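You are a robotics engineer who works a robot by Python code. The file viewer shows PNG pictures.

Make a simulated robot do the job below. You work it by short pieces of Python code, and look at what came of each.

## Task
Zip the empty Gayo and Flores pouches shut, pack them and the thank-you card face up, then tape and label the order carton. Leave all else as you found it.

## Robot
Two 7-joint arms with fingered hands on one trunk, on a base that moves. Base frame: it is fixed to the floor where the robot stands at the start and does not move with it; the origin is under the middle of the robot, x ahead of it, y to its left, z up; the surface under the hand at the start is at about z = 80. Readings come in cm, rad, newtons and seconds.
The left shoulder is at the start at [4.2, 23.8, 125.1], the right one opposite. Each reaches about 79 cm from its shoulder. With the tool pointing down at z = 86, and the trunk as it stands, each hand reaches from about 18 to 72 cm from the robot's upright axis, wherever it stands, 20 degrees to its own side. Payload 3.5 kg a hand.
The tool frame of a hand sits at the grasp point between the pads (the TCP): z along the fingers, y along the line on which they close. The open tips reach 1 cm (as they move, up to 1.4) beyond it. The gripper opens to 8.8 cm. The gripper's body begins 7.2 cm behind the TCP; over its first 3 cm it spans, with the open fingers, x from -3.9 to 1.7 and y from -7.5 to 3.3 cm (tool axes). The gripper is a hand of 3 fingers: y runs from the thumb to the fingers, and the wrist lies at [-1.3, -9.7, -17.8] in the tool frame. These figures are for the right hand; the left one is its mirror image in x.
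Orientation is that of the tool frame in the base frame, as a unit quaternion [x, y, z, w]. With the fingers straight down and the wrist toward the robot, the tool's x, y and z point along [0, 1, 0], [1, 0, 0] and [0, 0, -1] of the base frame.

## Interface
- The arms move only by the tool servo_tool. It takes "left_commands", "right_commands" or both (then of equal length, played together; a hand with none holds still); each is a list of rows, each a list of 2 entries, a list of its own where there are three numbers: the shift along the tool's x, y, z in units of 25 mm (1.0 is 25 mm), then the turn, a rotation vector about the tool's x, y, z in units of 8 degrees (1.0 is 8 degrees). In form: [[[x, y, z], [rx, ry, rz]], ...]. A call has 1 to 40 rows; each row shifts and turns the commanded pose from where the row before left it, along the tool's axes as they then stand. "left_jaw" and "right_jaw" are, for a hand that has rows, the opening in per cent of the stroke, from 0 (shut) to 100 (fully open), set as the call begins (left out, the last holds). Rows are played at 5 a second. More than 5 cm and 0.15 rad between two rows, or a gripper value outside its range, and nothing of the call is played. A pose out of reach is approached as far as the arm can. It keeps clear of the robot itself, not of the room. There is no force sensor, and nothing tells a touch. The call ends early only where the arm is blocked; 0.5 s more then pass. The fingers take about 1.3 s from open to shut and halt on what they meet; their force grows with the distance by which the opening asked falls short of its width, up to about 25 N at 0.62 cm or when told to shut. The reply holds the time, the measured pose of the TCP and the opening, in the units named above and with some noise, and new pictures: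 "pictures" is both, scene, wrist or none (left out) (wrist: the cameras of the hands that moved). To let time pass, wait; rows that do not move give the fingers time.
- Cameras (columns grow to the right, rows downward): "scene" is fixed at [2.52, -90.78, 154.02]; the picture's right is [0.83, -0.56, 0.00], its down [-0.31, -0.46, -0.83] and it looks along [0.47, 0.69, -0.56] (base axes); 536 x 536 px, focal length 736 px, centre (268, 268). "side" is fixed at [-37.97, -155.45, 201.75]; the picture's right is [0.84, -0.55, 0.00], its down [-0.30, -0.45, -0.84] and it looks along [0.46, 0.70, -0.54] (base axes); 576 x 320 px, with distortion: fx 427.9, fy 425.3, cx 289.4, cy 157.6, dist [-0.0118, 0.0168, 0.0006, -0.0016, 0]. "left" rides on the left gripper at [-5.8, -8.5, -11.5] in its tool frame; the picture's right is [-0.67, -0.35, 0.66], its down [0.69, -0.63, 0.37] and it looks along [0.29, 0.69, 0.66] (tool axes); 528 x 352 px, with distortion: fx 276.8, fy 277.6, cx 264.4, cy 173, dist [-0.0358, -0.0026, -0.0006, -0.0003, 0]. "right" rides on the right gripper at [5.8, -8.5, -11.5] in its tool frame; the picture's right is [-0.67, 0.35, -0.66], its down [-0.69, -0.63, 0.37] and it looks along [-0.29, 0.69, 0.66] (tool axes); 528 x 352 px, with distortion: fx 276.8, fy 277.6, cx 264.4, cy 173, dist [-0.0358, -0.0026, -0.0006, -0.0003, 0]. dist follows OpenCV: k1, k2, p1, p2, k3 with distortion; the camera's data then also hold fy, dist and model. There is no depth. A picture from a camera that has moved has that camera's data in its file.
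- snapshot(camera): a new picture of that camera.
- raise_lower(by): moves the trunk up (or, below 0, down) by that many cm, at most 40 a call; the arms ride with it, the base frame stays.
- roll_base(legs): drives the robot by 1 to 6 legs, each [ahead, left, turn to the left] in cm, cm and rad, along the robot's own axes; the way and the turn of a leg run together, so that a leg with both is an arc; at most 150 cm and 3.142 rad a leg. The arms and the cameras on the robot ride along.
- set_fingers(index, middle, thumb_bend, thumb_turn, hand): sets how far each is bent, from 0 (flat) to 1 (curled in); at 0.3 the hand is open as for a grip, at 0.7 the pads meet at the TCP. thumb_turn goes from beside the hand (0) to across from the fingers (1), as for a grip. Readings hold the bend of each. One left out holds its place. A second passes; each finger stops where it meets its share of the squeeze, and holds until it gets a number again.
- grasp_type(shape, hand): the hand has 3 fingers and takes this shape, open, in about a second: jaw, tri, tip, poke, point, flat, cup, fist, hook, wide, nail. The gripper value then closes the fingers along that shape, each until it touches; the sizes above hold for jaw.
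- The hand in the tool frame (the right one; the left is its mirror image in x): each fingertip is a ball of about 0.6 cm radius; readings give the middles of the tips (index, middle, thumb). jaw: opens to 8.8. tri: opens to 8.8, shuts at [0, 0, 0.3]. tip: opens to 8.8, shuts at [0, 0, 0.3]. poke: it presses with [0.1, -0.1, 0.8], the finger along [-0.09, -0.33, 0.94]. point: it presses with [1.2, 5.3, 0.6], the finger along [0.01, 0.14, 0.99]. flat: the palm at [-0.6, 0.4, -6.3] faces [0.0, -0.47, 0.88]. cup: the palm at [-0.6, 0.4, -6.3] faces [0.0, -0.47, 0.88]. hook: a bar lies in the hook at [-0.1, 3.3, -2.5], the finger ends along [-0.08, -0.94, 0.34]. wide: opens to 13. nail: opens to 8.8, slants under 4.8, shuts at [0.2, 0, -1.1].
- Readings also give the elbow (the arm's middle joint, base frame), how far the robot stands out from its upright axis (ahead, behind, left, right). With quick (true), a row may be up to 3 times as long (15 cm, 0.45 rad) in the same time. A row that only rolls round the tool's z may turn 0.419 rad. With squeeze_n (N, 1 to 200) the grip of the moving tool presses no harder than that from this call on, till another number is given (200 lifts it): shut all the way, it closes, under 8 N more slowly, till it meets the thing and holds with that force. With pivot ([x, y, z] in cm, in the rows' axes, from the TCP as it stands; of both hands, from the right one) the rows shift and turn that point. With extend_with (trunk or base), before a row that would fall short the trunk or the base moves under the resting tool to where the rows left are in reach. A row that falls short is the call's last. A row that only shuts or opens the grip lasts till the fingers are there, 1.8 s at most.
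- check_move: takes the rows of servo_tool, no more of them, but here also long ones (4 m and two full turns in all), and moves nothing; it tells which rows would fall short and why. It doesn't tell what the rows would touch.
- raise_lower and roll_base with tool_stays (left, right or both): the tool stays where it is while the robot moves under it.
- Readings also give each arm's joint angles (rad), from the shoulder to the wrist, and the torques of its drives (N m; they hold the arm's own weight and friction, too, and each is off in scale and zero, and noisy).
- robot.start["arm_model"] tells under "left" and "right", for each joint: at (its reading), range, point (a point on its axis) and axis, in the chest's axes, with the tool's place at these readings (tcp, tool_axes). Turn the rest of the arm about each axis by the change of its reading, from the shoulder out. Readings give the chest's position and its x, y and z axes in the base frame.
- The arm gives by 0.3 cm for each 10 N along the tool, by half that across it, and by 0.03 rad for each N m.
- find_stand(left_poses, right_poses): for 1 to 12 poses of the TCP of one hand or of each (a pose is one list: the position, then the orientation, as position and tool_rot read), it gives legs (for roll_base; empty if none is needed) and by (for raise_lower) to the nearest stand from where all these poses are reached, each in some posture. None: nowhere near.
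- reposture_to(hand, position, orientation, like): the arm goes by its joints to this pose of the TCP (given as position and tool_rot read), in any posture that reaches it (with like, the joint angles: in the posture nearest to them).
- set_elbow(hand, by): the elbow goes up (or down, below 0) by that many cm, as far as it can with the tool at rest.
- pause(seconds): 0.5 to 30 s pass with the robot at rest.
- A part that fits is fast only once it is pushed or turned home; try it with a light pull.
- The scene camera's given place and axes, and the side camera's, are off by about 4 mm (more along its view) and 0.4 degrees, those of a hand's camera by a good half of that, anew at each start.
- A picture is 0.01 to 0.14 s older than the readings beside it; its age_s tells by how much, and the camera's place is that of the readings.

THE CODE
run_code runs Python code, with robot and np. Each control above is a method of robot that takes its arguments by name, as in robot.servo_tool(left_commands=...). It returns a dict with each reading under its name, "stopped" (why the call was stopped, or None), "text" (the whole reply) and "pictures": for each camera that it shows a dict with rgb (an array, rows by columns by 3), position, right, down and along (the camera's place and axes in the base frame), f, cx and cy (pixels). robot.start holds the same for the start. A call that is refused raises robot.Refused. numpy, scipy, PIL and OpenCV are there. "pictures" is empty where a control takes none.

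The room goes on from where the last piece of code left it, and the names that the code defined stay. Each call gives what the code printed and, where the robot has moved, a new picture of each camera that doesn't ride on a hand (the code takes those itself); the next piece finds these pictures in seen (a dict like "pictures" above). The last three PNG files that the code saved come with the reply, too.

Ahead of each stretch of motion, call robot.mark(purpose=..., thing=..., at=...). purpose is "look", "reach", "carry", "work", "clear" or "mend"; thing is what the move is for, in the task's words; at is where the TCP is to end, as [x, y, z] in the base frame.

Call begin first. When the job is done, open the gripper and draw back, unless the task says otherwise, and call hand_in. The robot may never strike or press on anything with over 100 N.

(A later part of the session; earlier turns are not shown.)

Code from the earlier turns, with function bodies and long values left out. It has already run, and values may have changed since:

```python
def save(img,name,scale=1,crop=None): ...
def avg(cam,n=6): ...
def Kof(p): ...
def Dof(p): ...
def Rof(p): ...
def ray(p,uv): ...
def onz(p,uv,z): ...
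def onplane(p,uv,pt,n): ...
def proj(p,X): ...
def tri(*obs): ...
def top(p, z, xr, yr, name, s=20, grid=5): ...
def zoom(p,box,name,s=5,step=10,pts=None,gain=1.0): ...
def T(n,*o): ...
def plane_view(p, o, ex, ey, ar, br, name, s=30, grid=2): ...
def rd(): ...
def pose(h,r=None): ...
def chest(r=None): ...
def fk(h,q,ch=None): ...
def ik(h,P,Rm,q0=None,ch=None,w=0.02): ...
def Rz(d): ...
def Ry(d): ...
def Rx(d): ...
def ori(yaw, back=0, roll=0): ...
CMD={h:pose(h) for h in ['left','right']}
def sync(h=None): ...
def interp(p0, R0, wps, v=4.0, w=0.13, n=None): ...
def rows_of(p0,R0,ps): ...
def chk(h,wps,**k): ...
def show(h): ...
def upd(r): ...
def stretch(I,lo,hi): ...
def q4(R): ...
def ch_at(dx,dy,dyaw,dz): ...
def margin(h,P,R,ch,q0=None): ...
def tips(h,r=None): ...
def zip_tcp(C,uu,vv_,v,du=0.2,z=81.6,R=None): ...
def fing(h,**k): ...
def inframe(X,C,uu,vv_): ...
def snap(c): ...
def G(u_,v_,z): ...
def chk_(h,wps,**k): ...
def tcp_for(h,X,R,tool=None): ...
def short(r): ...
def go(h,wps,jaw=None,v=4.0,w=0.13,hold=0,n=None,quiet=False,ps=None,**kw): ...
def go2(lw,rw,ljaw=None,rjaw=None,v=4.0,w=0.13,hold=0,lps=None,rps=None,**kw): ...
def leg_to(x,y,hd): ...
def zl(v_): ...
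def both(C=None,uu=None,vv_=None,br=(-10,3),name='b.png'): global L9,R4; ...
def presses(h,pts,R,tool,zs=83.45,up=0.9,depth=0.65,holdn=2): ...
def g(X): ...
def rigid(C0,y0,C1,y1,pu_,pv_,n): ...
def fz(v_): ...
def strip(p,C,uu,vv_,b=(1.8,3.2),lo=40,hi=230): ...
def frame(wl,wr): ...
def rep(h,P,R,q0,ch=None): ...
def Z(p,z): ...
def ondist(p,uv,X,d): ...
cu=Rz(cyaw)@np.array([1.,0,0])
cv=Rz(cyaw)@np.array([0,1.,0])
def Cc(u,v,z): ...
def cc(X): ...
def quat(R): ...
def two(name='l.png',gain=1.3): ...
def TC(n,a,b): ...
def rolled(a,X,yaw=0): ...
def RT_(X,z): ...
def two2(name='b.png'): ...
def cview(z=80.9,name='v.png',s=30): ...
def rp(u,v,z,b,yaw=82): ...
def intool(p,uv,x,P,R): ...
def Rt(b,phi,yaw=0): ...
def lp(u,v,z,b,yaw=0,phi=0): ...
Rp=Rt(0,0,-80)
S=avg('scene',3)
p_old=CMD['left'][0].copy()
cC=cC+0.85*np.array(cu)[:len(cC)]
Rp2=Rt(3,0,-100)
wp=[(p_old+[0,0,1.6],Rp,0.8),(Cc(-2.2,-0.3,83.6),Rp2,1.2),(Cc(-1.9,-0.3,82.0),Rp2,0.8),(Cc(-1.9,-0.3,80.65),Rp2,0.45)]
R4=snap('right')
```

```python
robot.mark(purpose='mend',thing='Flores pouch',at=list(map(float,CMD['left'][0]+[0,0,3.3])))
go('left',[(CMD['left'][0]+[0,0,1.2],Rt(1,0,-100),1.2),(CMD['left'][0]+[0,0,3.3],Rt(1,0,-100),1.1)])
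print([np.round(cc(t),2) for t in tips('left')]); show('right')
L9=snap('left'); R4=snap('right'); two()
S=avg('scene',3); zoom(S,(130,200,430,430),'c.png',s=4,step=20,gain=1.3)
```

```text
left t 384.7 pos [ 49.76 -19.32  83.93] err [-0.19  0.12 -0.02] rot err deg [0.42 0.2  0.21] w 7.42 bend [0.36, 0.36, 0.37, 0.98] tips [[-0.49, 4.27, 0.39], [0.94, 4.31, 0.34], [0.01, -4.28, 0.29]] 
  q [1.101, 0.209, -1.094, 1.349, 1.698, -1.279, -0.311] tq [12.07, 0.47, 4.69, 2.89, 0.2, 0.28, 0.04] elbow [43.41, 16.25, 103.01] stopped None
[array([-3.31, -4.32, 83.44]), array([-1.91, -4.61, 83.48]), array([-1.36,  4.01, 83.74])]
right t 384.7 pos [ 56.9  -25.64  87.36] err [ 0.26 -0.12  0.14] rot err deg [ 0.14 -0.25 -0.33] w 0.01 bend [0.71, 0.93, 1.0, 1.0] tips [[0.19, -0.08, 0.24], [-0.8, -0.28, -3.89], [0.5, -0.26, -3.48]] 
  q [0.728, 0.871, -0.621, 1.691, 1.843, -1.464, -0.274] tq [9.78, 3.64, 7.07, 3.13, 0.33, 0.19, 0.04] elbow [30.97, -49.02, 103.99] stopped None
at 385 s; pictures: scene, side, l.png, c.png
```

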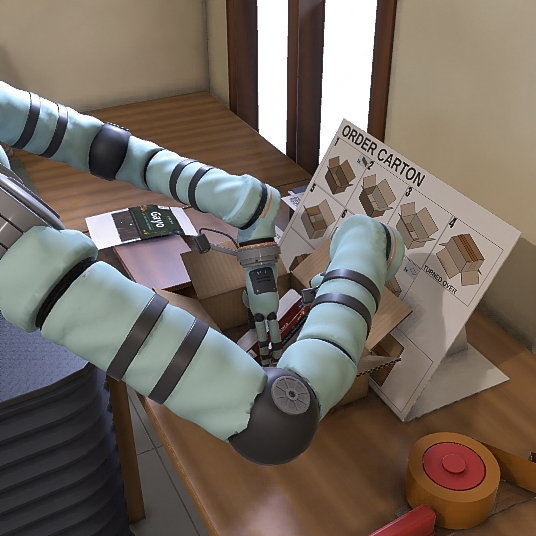

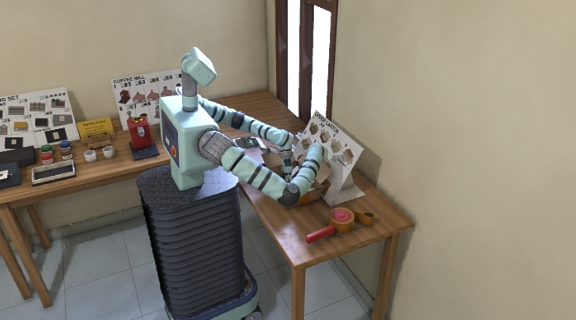

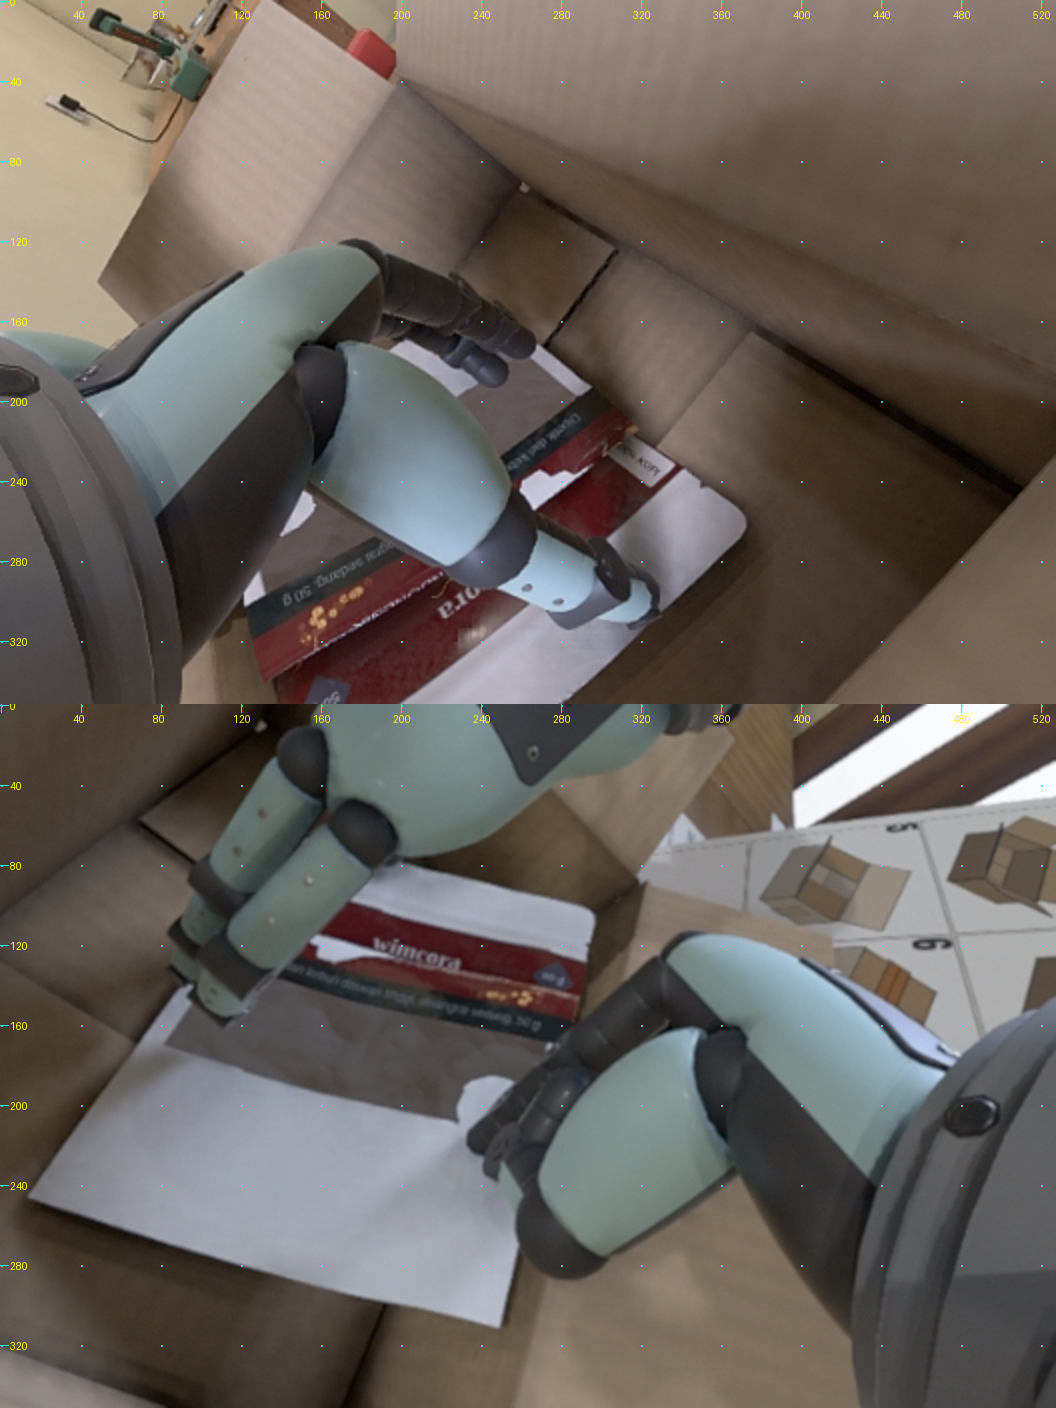

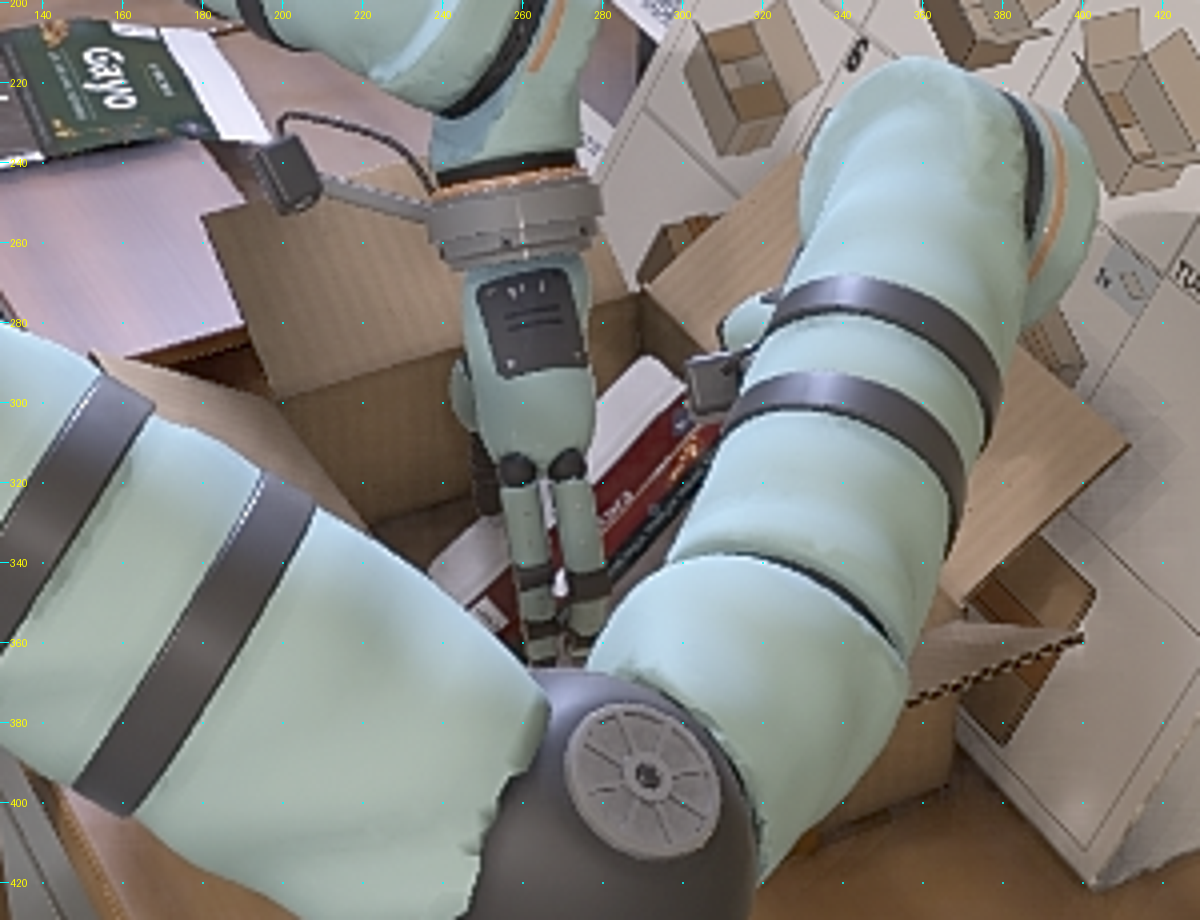

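```python
L9=avg('left',3); R4=avg('right',3)
print('L cam',cc(L9['position']),'R cam',cc(R4['position']))
pts={'NL floor corner':('R',(130,12),80.7),'near wall a':('R',(70,58),80.7),'near wall b':('R',(0,108),80.7),'far wall a':('R',(192,300),80.7),'far wall b':('R',(171,350),80.7),'FL top':('R',(320,88),88),
'NR floor corner':('L',(261,93),80.7),'nw a':('L',(309,124),80.7),'nw b':('L',(376,165),80.7),'nw c':('L',(510,245),80.7),'NR top':('L',(200,39),88),'left wall top a':('L',(527,228),88),'left wall top b':('L',(413,350),88),
'sNL top':('S',(198,298),87.45),'sFL top':('S',(289,273),87.45),'sFR top':('S',(371,351),87.45),'sFR bottom':('S',(366,396),79.45)}
for n,(c,uv,z) in pts.items():
    print(n,np.round(cc(onz({'R':R4,'L':L9,'S':S}[c],uv,z)),2))
print(cc(tri((R4,(296,105)),(S,(293,288)))[0]))
for uv in [(372,262),(343,231),(314,206),(268,170)]: print('L',uv,[np.round(cc(onz(L9,uv,z)),1) for z in (80.9,82)])
for uv in [(15,246),(83,170)]: print('R',uv,[np.round(cc(onz(R4,uv,z)),1) for z in (80.9,82)])
```

```text
L cam [-6.45  8.87 95.58] R cam [ -1.11 -12.43  99.21]
NL floor corner [-8.39  7.73 80.7 ]
near wall a [-8.14  0.43 80.7 ]
near wall b [-8.18 -5.11 80.7 ]
far wall a [ 7.19 -9.14 80.7 ]
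far wall b [  7.23 -12.14  80.7 ]
FL top [ 6.95  8.49 88.  ]
NR floor corner [ -8.04 -13.9   80.7 ]
nw a [-8.05 -6.22 80.7 ]
nw b [-8.18  0.25 80.7 ]
nw c [-8.46  7.33 80.7 ]
NR top [ -8.2  -14.13  88.  ]
left wall top a [-7.95  8.1  88.  ]
left wall top b [-4.41  8.16 88.  ]
sNL top [-8.09  8.64 87.45]
sFL top [ 7.53  8.39 87.45]
sFR top [  8.66 -13.7   87.45]
sFR bottom [  8.27 -14.12  79.45]
[ 3.98  0.63 90.48]
L (372, 262) [array([-4. ,  3.8, 80.9]), array([-4.2,  4.1, 82. ])]
L (343, 231) [array([-4.1,  1.4, 80.9]), array([-4.3,  2. , 82. ])]
L (314, 206) [array([-3.9, -1.1, 80.9]), array([-4.1, -0.4, 82. ])]
L (268, 170) [array([-3.4, -6.5, 80.9]), array([-3.6, -5.4, 82. ])]
R (15, 246) [array([ -2.9, -10.7,  80.9]), array([ -2.8, -10.8,  82. ])]
R (83, 170) [array([-2.9, -5.6, 80.9]), array([-2.8, -6. , 82. ])]
at 385 s; pictures: none, as the robot has not moved
```

```python
cC=cC-0.45*cu-3.0*cv; cyaw=-6.7
cu=np.array([np.cos(np.radians(cyaw)),np.sin(np.radians(cyaw)),0]); cv=np.array([-cu[1],cu[0],0])
print(cC, cc(Cc(1,2,3)), cc(tips('right')[0]), cc(CMD['left'][0]))
for uv in [(372,262),(343,231),(314,206),(280,352),(202,350),(310,268)]: print('L',uv,[np.round(cc(onz(L9,uv,z)),1) for z in (80.9,82,83)])
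print(cc(onplane(R4,(296,105),Cc(7.3,0,85),cu)),cc(onplane(R4,(250,310),Cc(6.5,0,85),cu)))
Rq=Rt(2,0,-20)
wp=[(Cc(-1.4,5.0,85.0),Rq,1.0),(Cc(-1.4,5.0,81.65),Rq,0.8)]
print(chk_('left',wp+[(Cc(-1.4,8.2,81.65),Rq)]), rep('left',wp[-1][0],Rq,np.array(rd()['left_joint angles']))[1])
```

```text
[ 51.02 -22.31   0.  ] [1. 2. 3.] [ 6.02 -2.69 87.13] [-1.4   2.72 83.95]
L (372, 262) [array([-3.4,  6.8, 80.9]), array([-3.6,  7.2, 82. ]), array([-3.8,  7.6, 83. ])]
L (343, 231) [array([-3.6,  4.5, 80.9]), array([-3.7,  5.1, 82. ]), array([-3.9,  5.6, 83. ])]
L (314, 206) [array([-3.4,  1.9, 80.9]), array([-3.6,  2.7, 82. ]), array([-3.8,  3.4, 83. ])]
L (280, 352) [array([ 4. ,  6.3, 80.9]), array([ 3.2,  6.7, 82. ]), array([ 2.6,  7.1, 83. ])]
L (202, 350) [array([ 9.5,  2.2, 80.9]), array([ 8.4,  2.9, 82. ]), array([ 7.3,  3.6, 83. ])]
L (310, 268) [array([-0.6,  4.4, 80.9]), array([-1.,  5., 82.]), array([-1.4,  5.5, 83. ])]
[ 7.3  10.56 85.64] [ 6.5  -7.05 88.84]
every row is in reach e 0.0 q [ 0.59 -0.04 -0.86  1.63  0.51 -1.75  1.22] marg 0.36 elbow [31. 13. 92.] wrist [ 43. -12. 100.]
at 385 s; pictures: scene, side
```

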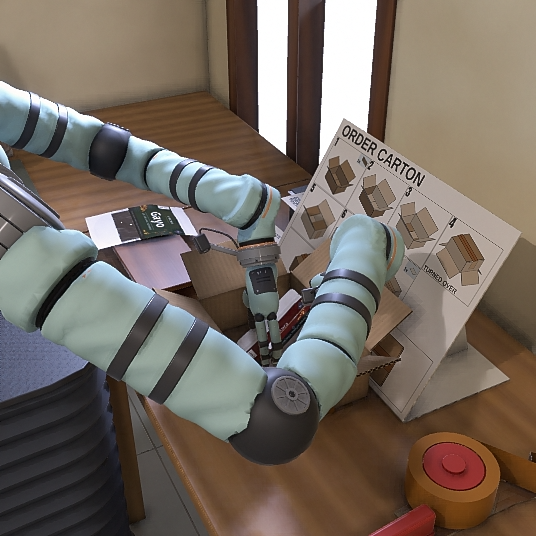

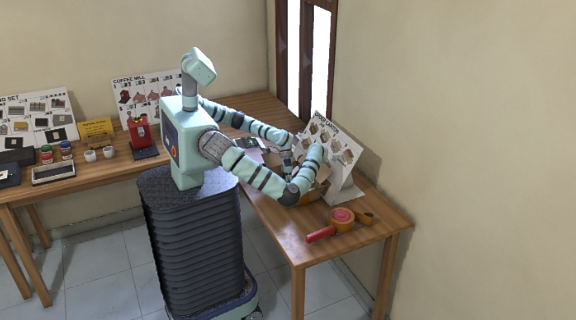

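```python
robot.mark(purpose='mend',thing='Flores pouch',at=list(map(float,Cc(-1.5,8.2,81.6))))
wp=[(Cc(-1.6,3.4,87.0),Rt(1,0,-75),1.2),(Cc(-1.6,5.0,85.5),Rq,1.0),(Cc(-1.6,5.0,81.62),Rq,0.8),(Cc(-1.7,5.3,81.6),Rq,0.3),(Cc(-2.2,8.2,81.6),Rq,0.6)]
go('left',wp,jaw=10)
print([np.round(cc(t),2) for t in tips('left')]); show('right')
L9=snap('left'); R4=snap('right'); two()
```

```text
left t 390.3 pos [ 49.75 -13.9   81.58] err [-0.04  0.01 -0.02] rot err deg [-0.07 -0.07 -0.05] w 0.57 bend [0.71, 0.68, 0.67, 1.0] tips [[-0.52, 0.44, 0.11], [0.93, 0.74, 0.33], [0.03, -0.43, 0.15]] 
  q [0.85, 0.262, -1.15, 1.782, 0.785, -1.726, 1.592] tq [7.3, 0.53, 2.33, 2.22, 0.29, -0.15, -0.04] elbow [38.89, 19.94, 96.98] stopped None
[array([-2.01,  7.56, 81.46]), array([-1.24,  8.82, 81.22]), array([-2.64,  8.38, 81.44])]
right t 390.3 pos [ 56.9  -25.62  87.34] err [ 0.26 -0.1   0.12] rot err deg [ 0.14 -0.25 -0.33] w 0.01 bend [0.71, 0.93, 1.0, 1.0] tips [[0.19, -0.08, 0.24], [-0.8, -0.28, -3.89], [0.5, -0.26, -3.48]] 
  q [0.728, 0.869, -0.623, 1.688, 1.843, -1.464, -0.276] tq [8.92, 4.1, 7.15, 3.54, 0.3, 0.2, 0.04] elbow [30.97, -49.02, 103.99] stopped None
at 390 s; pictures: scene, side, l.png
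```

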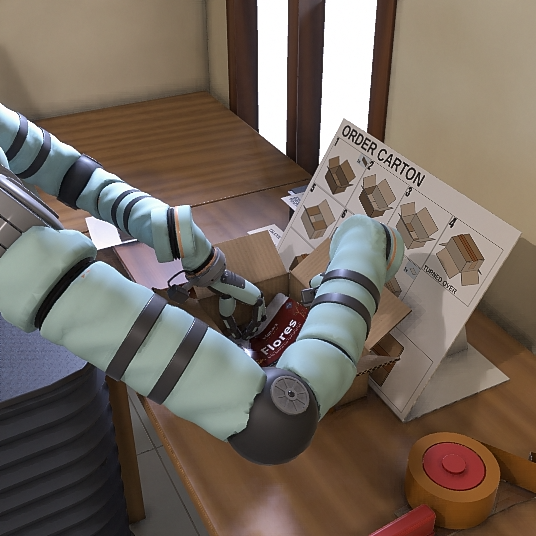

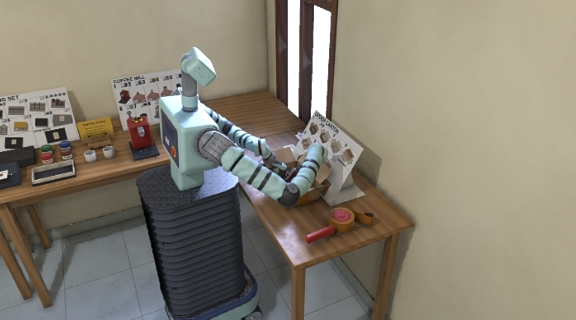

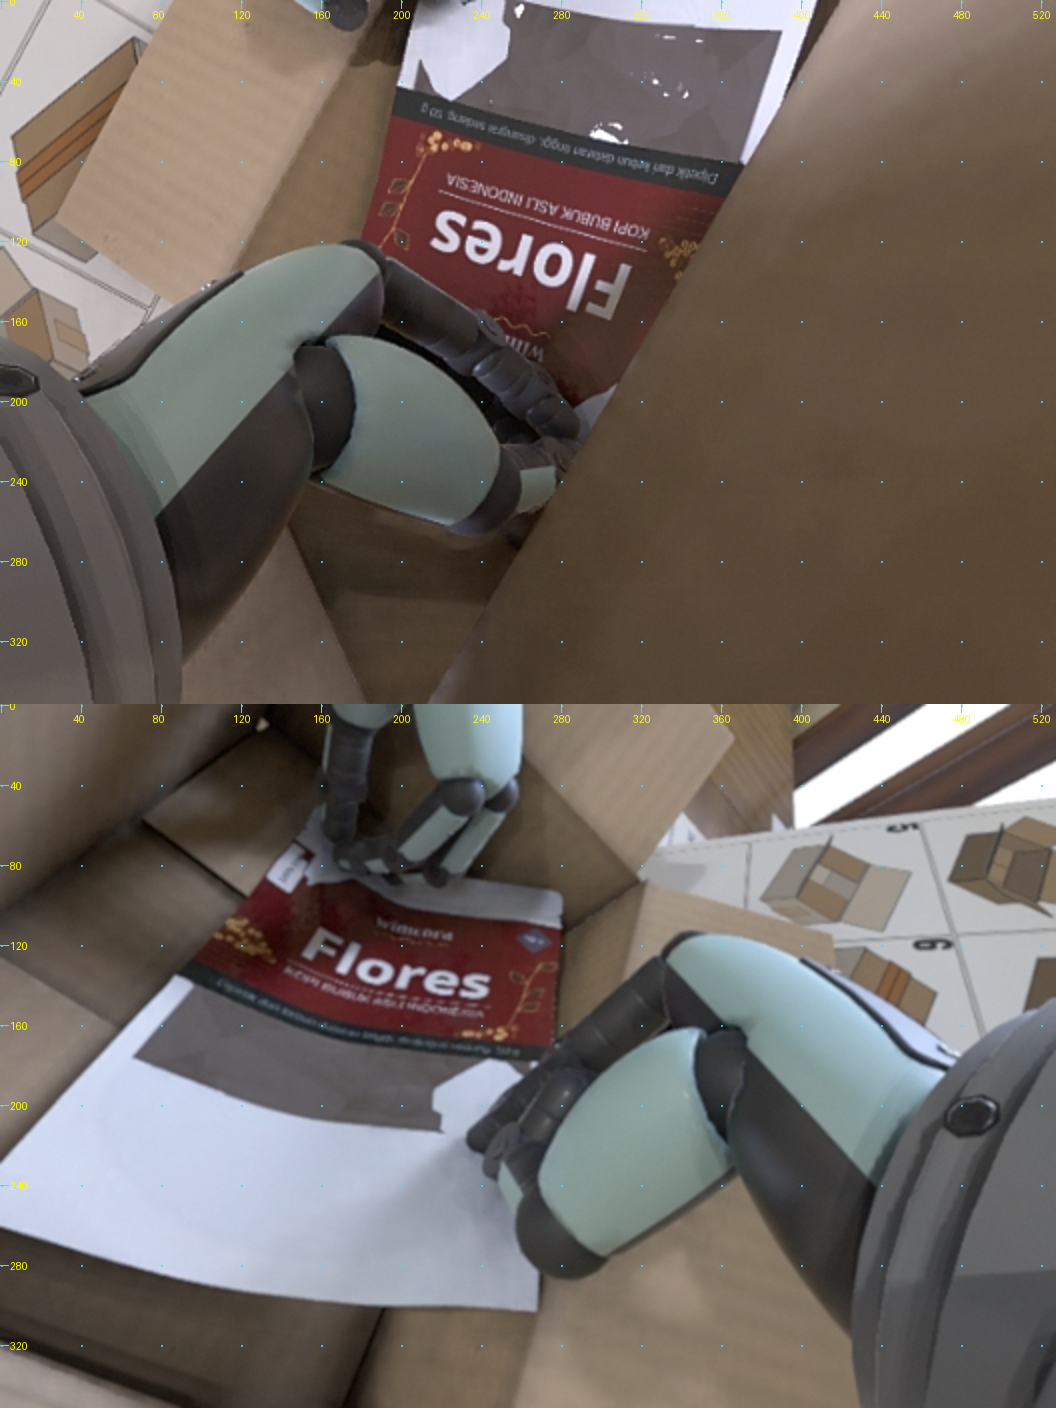

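```python
R4=avg('right',4); L9=avg('left',4); S=avg('scene',4)
zoom(R4,(120,20,300,140),'a.png',s=7,step=20,pts=tips('left'),gain=1.8)
zoom(R4,(190,160,310,320),'b.png',s=7,step=20,pts=tips('right')[:1],gain=1.3)
zoom(S,(200,260,330,380),'c.png',s=8,step=10,pts=tips('left')-[0,0,0.55],gain=1.5)
for uv in [(160,48),(150,70),(200,85),(222,88),(0,228),(0,262)]: print(uv,np.round(cc(onz(R4,uv,81.0)),1))
print(np.round(cc(tri((R4,(198,44)),(L9,(198,44)))[0]),1))
TC('band far',(198,44),(275,177)); TC('band near',(370,82),(88,136)); TC('s',(216,115),(244,146)); TC('win',(390,15),(67,177))
```

```text
(160, 48) [-4.2  9.6 81. ]
(150, 70) [-3.6  7.  81. ]
(200, 85) [ 0.   9.3 81. ]
(222, 88) [ 1.8 10.9 81. ]
(0, 228) [-3.6 -7.3 81. ]
(0, 262) [-2.6 -8.6 81. ]
[-1.5  2.9 89.7]
band far [ 6.69  1.16 87.03] [0.01 0.01]
band near [-3.19 -0.87 81.97] [0.27 0.27]
s [ 5.13  4.41 84.07] [0.17 0.17]
win [-2.63 -4.04 82.85] [0.04 0.04]
at 393 s; pictures: a.png, b.png, c.png
```

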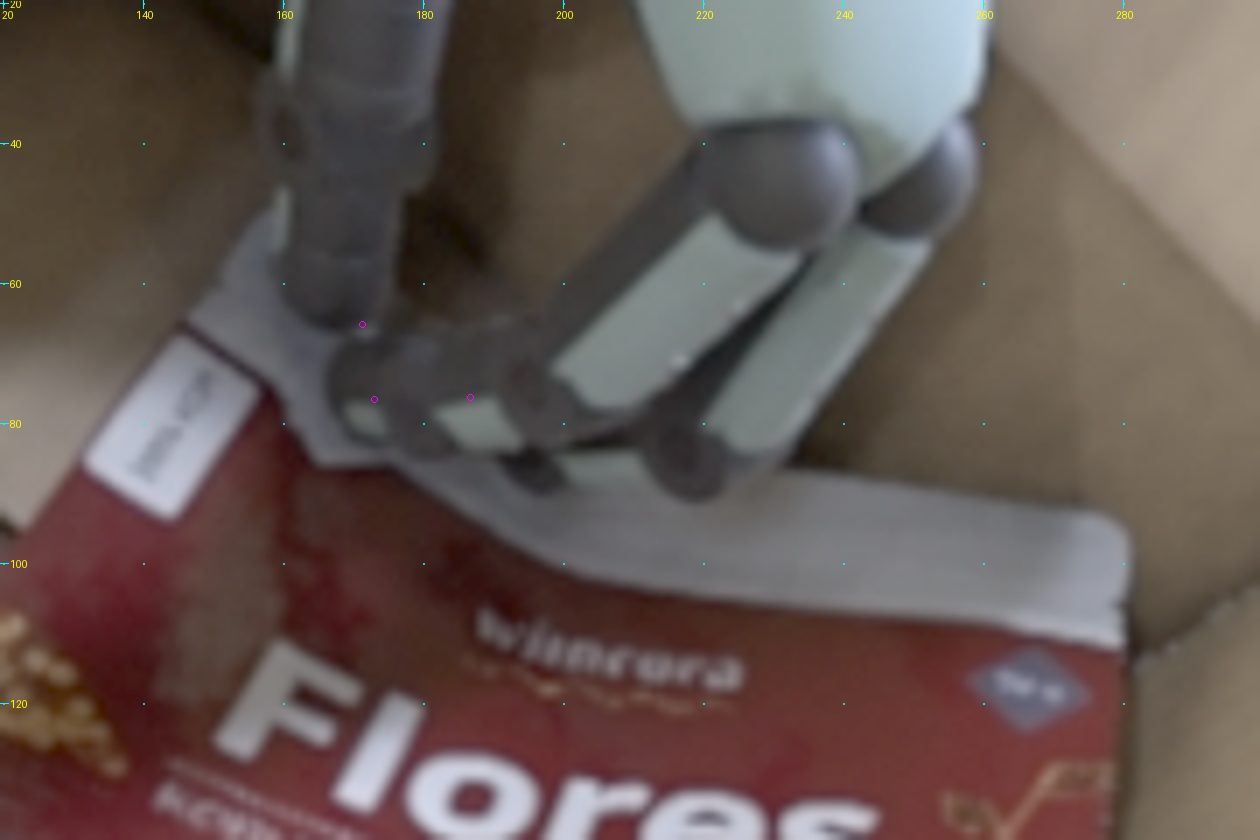

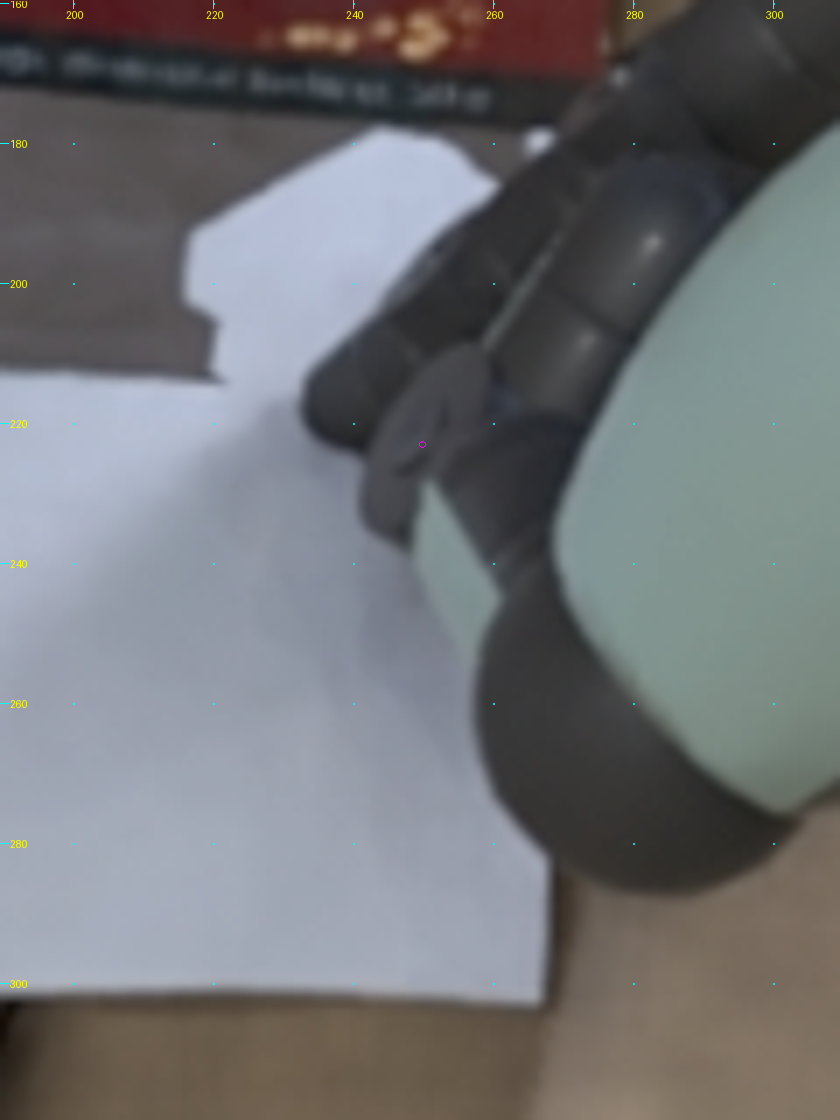

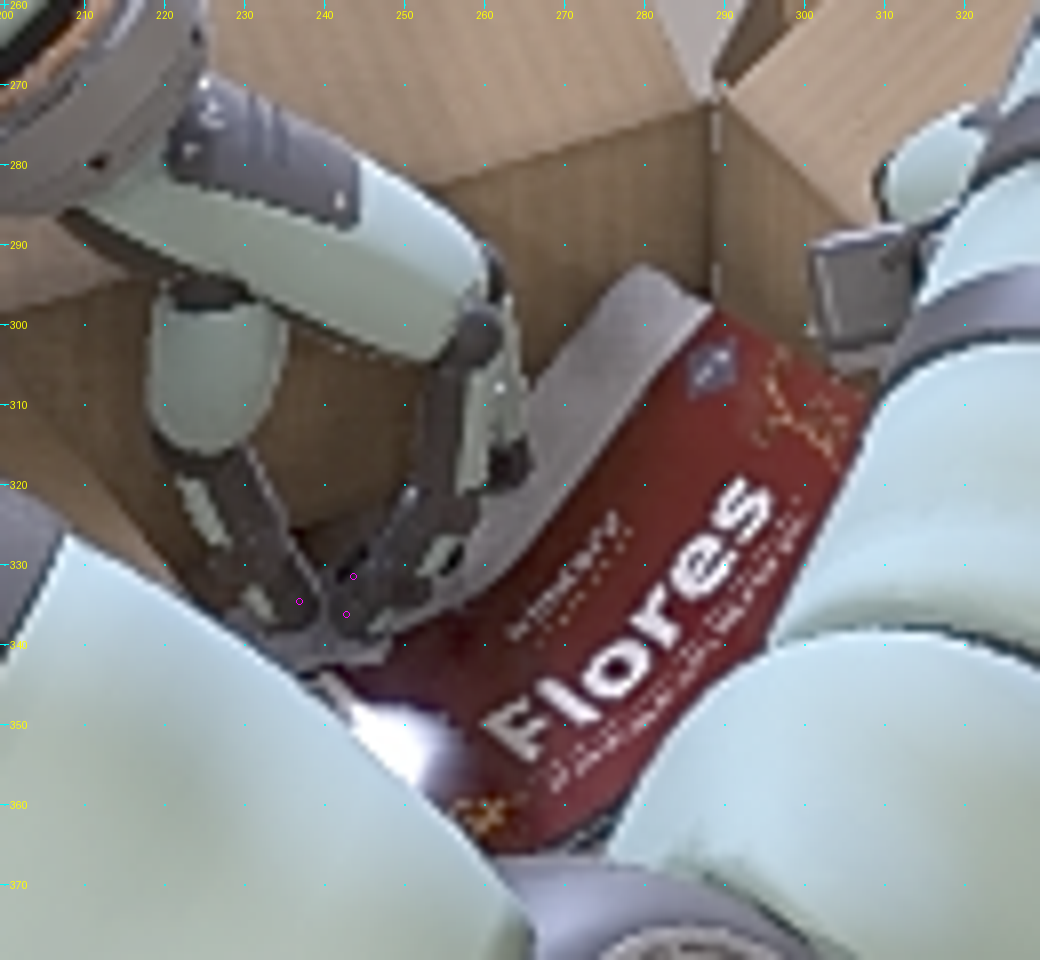

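```python
pR,RR=CMD['right']
robot.mark(purpose='mend',thing='Flores pouch',at=list(map(float,pR+[0,0,3])))
go('right',[(pR+[0,0,3.0]-0.3*cu-1.0*cv,RR,1.0)])
print(cc(tips('right')[0]))
L9=snap('left'); R4=snap('right'); two()
```

```text
right t 393.9 pos [ 56.48 -26.59  90.25] err [ 0.26 -0.11  0.03] rot err deg [ 0.14 -0.25 -0.33] w 0.01 bend [0.7, 0.93, 1.0, 1.0] tips [[0.05, 0.24, 0.34], [-0.8, -0.28, -3.89], [0.5, -0.26, -3.48]] 
  q [0.747, 0.925, -0.59, 1.74, 1.911, -1.513, -0.229] tq [10.12, 4.16, 7.94, 2.45, 0.18, 0.14, -0.01] elbow [30.76, -50.06, 105.4] stopped None
[ 5.91 -3.4  89.89]
at 394 s; pictures: scene, side, l.png
```

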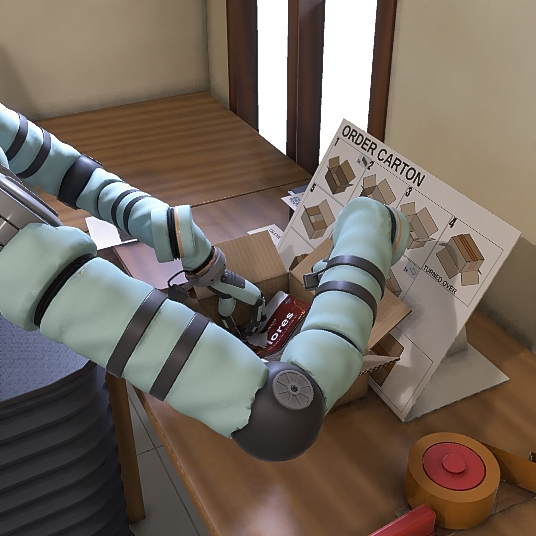

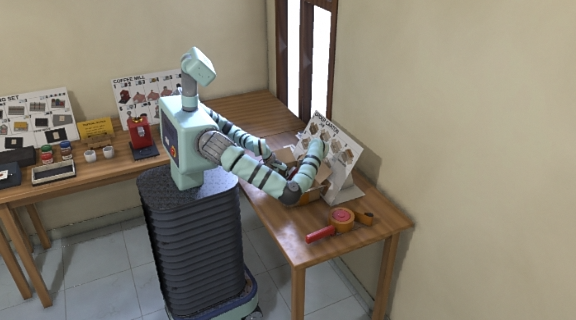

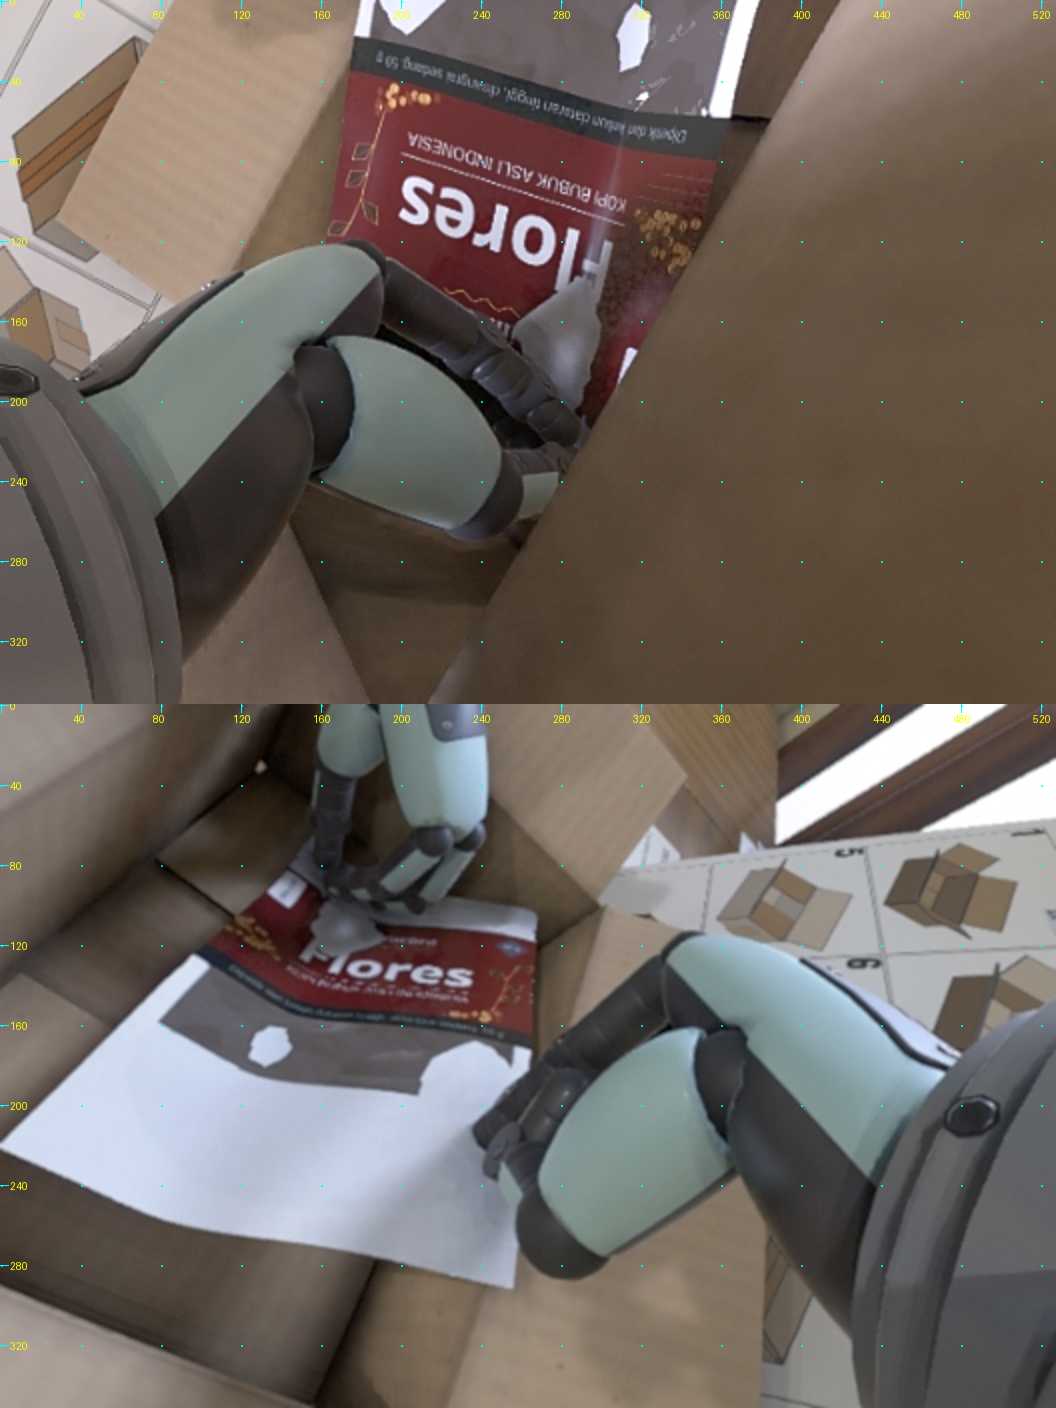

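```python
pL,RL=CMD['left']; pR,RR=CMD['right']
end=rp(6.6,-7.0,92.0,-18,74)
print(chk_('right',[end]), rep('right',end[0],end[1],np.array(rd()['right_joint angles']))[1])
rps=[(pR,RR)]*2+interp(pR,RR,[end],n=7)
lps=[(pL-[0,0,0.25],RL),(pL-[0,0,0.45],RL)]+[(pL-[0,0,0.45],RL)]*8+[(pL-[0,0,0.1],RL)]
robot.mark(purpose='mend',thing='Flores pouch',at=list(map(float,end[0])))
go2(None,None,lps=lps,rps=rps)
print(cc(tips('right')[0]))
L9=snap('left'); R4=snap('right'); two()
```

```text
every row is in reach e 0.0 q [ 0.53  0.88 -0.27  1.6   2.2  -1.48 -0.62] marg 0.66 elbow [ 26. -51. 102.] wrist [ 54. -45. 106.]
left t 399.4 pos [ 49.8  -14.    81.82] err [ 0.01 -0.09  0.32] rot err deg [-0.14  0.03 -0.11] w 0.62 bend [0.71, 0.67, 0.67, 1.0] tips [[-0.45, 0.43, 0.26], [0.9, 0.93, 0.31], [0.03, -0.81, 0.23]] 
  q [0.85, 0.258, -1.15, 1.777, 0.782, -1.724, 1.588] tq [5.49, 1.69, 0.8, 1.35, 0.63, -0.32, -0.03] elbow [38.99, 19.67, 97.16] stopped None
right t 399.4 pos [ 57.02 -30.19  92.03] err [ 0.09 -0.04 -0.13] rot err deg [ 0.07 -0.56 -0.39] w 0.01 bend [0.71, 0.93, 1.0, 1.0] tips [[0.2, 0.02, 0.23], [-0.8, -0.28, -3.89], [0.5, -0.26, -3.48]] 
  q [0.536, 0.923, -0.311, 1.614, 2.222, -1.422, -0.654] tq [9.17, 7.0, 9.84, 2.91, 0.18, 0.47, -0.07] elbow [26.06, -51.2, 102.92] stopped None
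[ 6.7  -7.01 91.82]
at 400 s; pictures: scene, side, l.png
```

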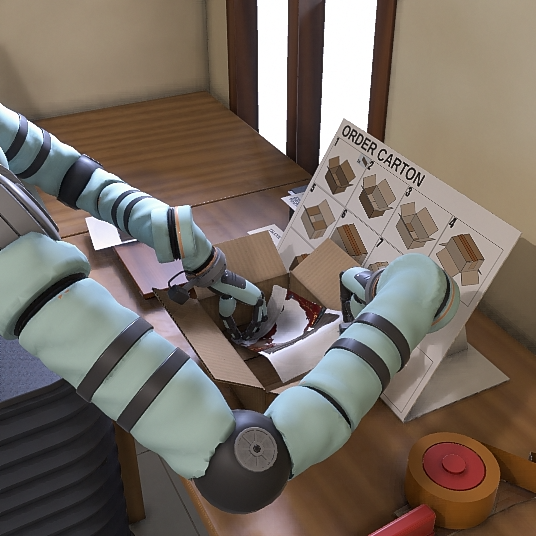

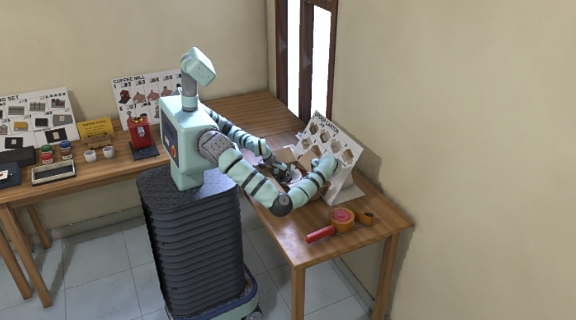

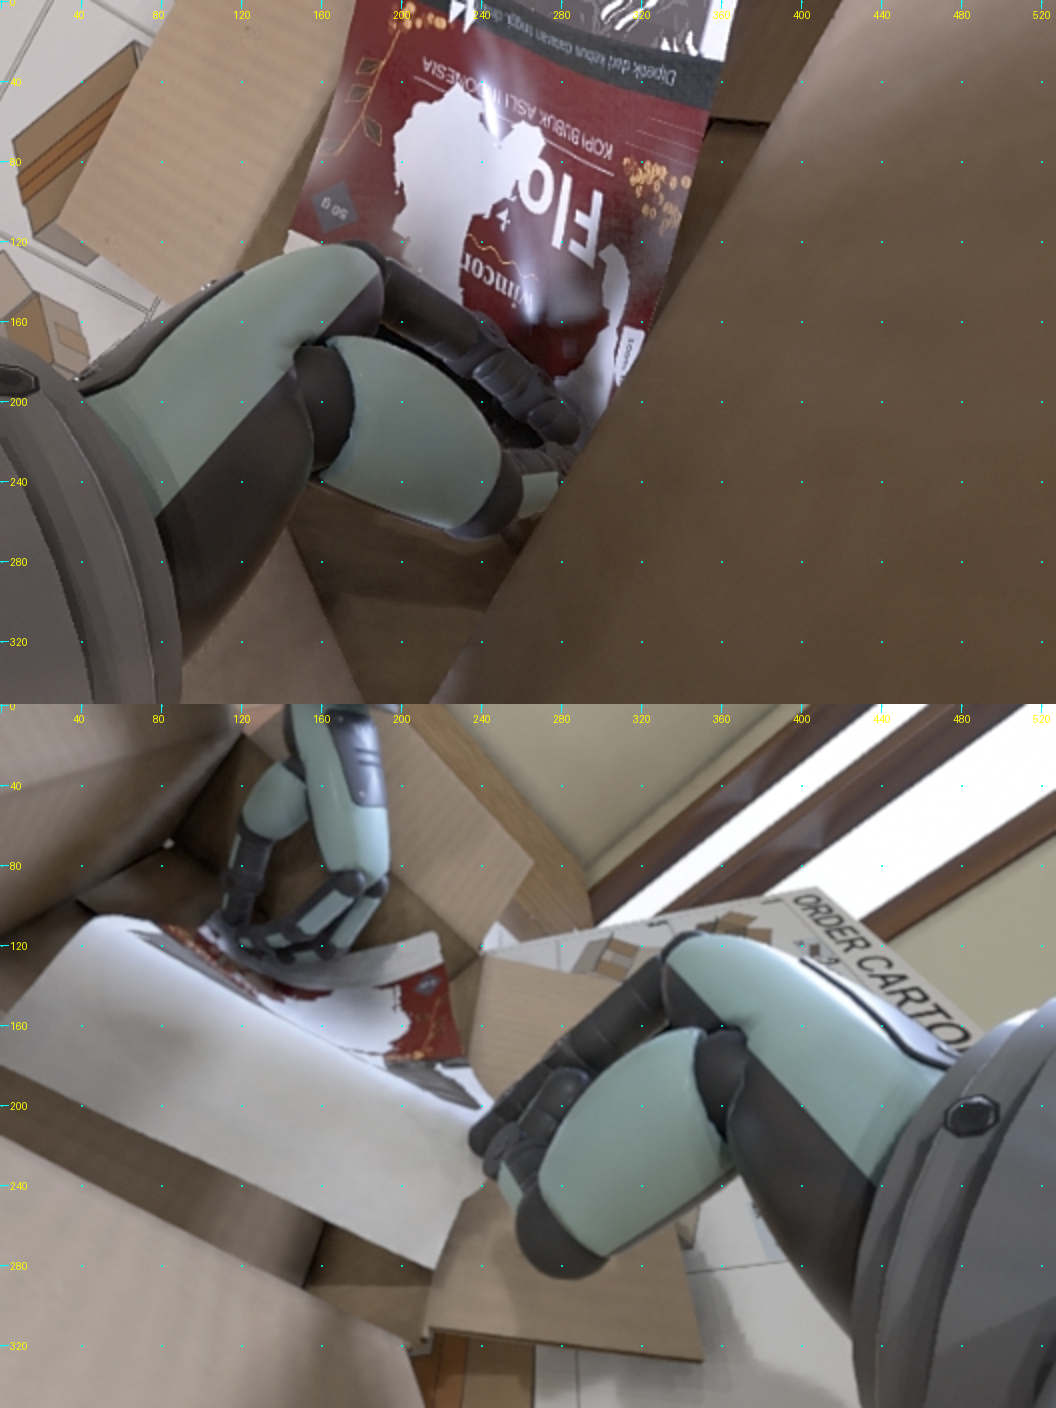

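```python
R4=snap('right'); L9=snap('left'); S=snap('scene')
zoom(R4,(180,160,320,300),'b.png',s=7,step=20,pts=tips('right')[:1],gain=1.3)
zoom(S,(200,250,390,400),'c.png',s=7,step=10,pts=np.vstack([tips('left'),tips('right')])-[0,0,0.55],gain=1.3)
zoom(R4,(60,60,260,200),'a.png',s=6,step=20,pts=tips('left'),gain=1.6)
```

```text
at 400 s; pictures: b.png, c.png, a.png
```

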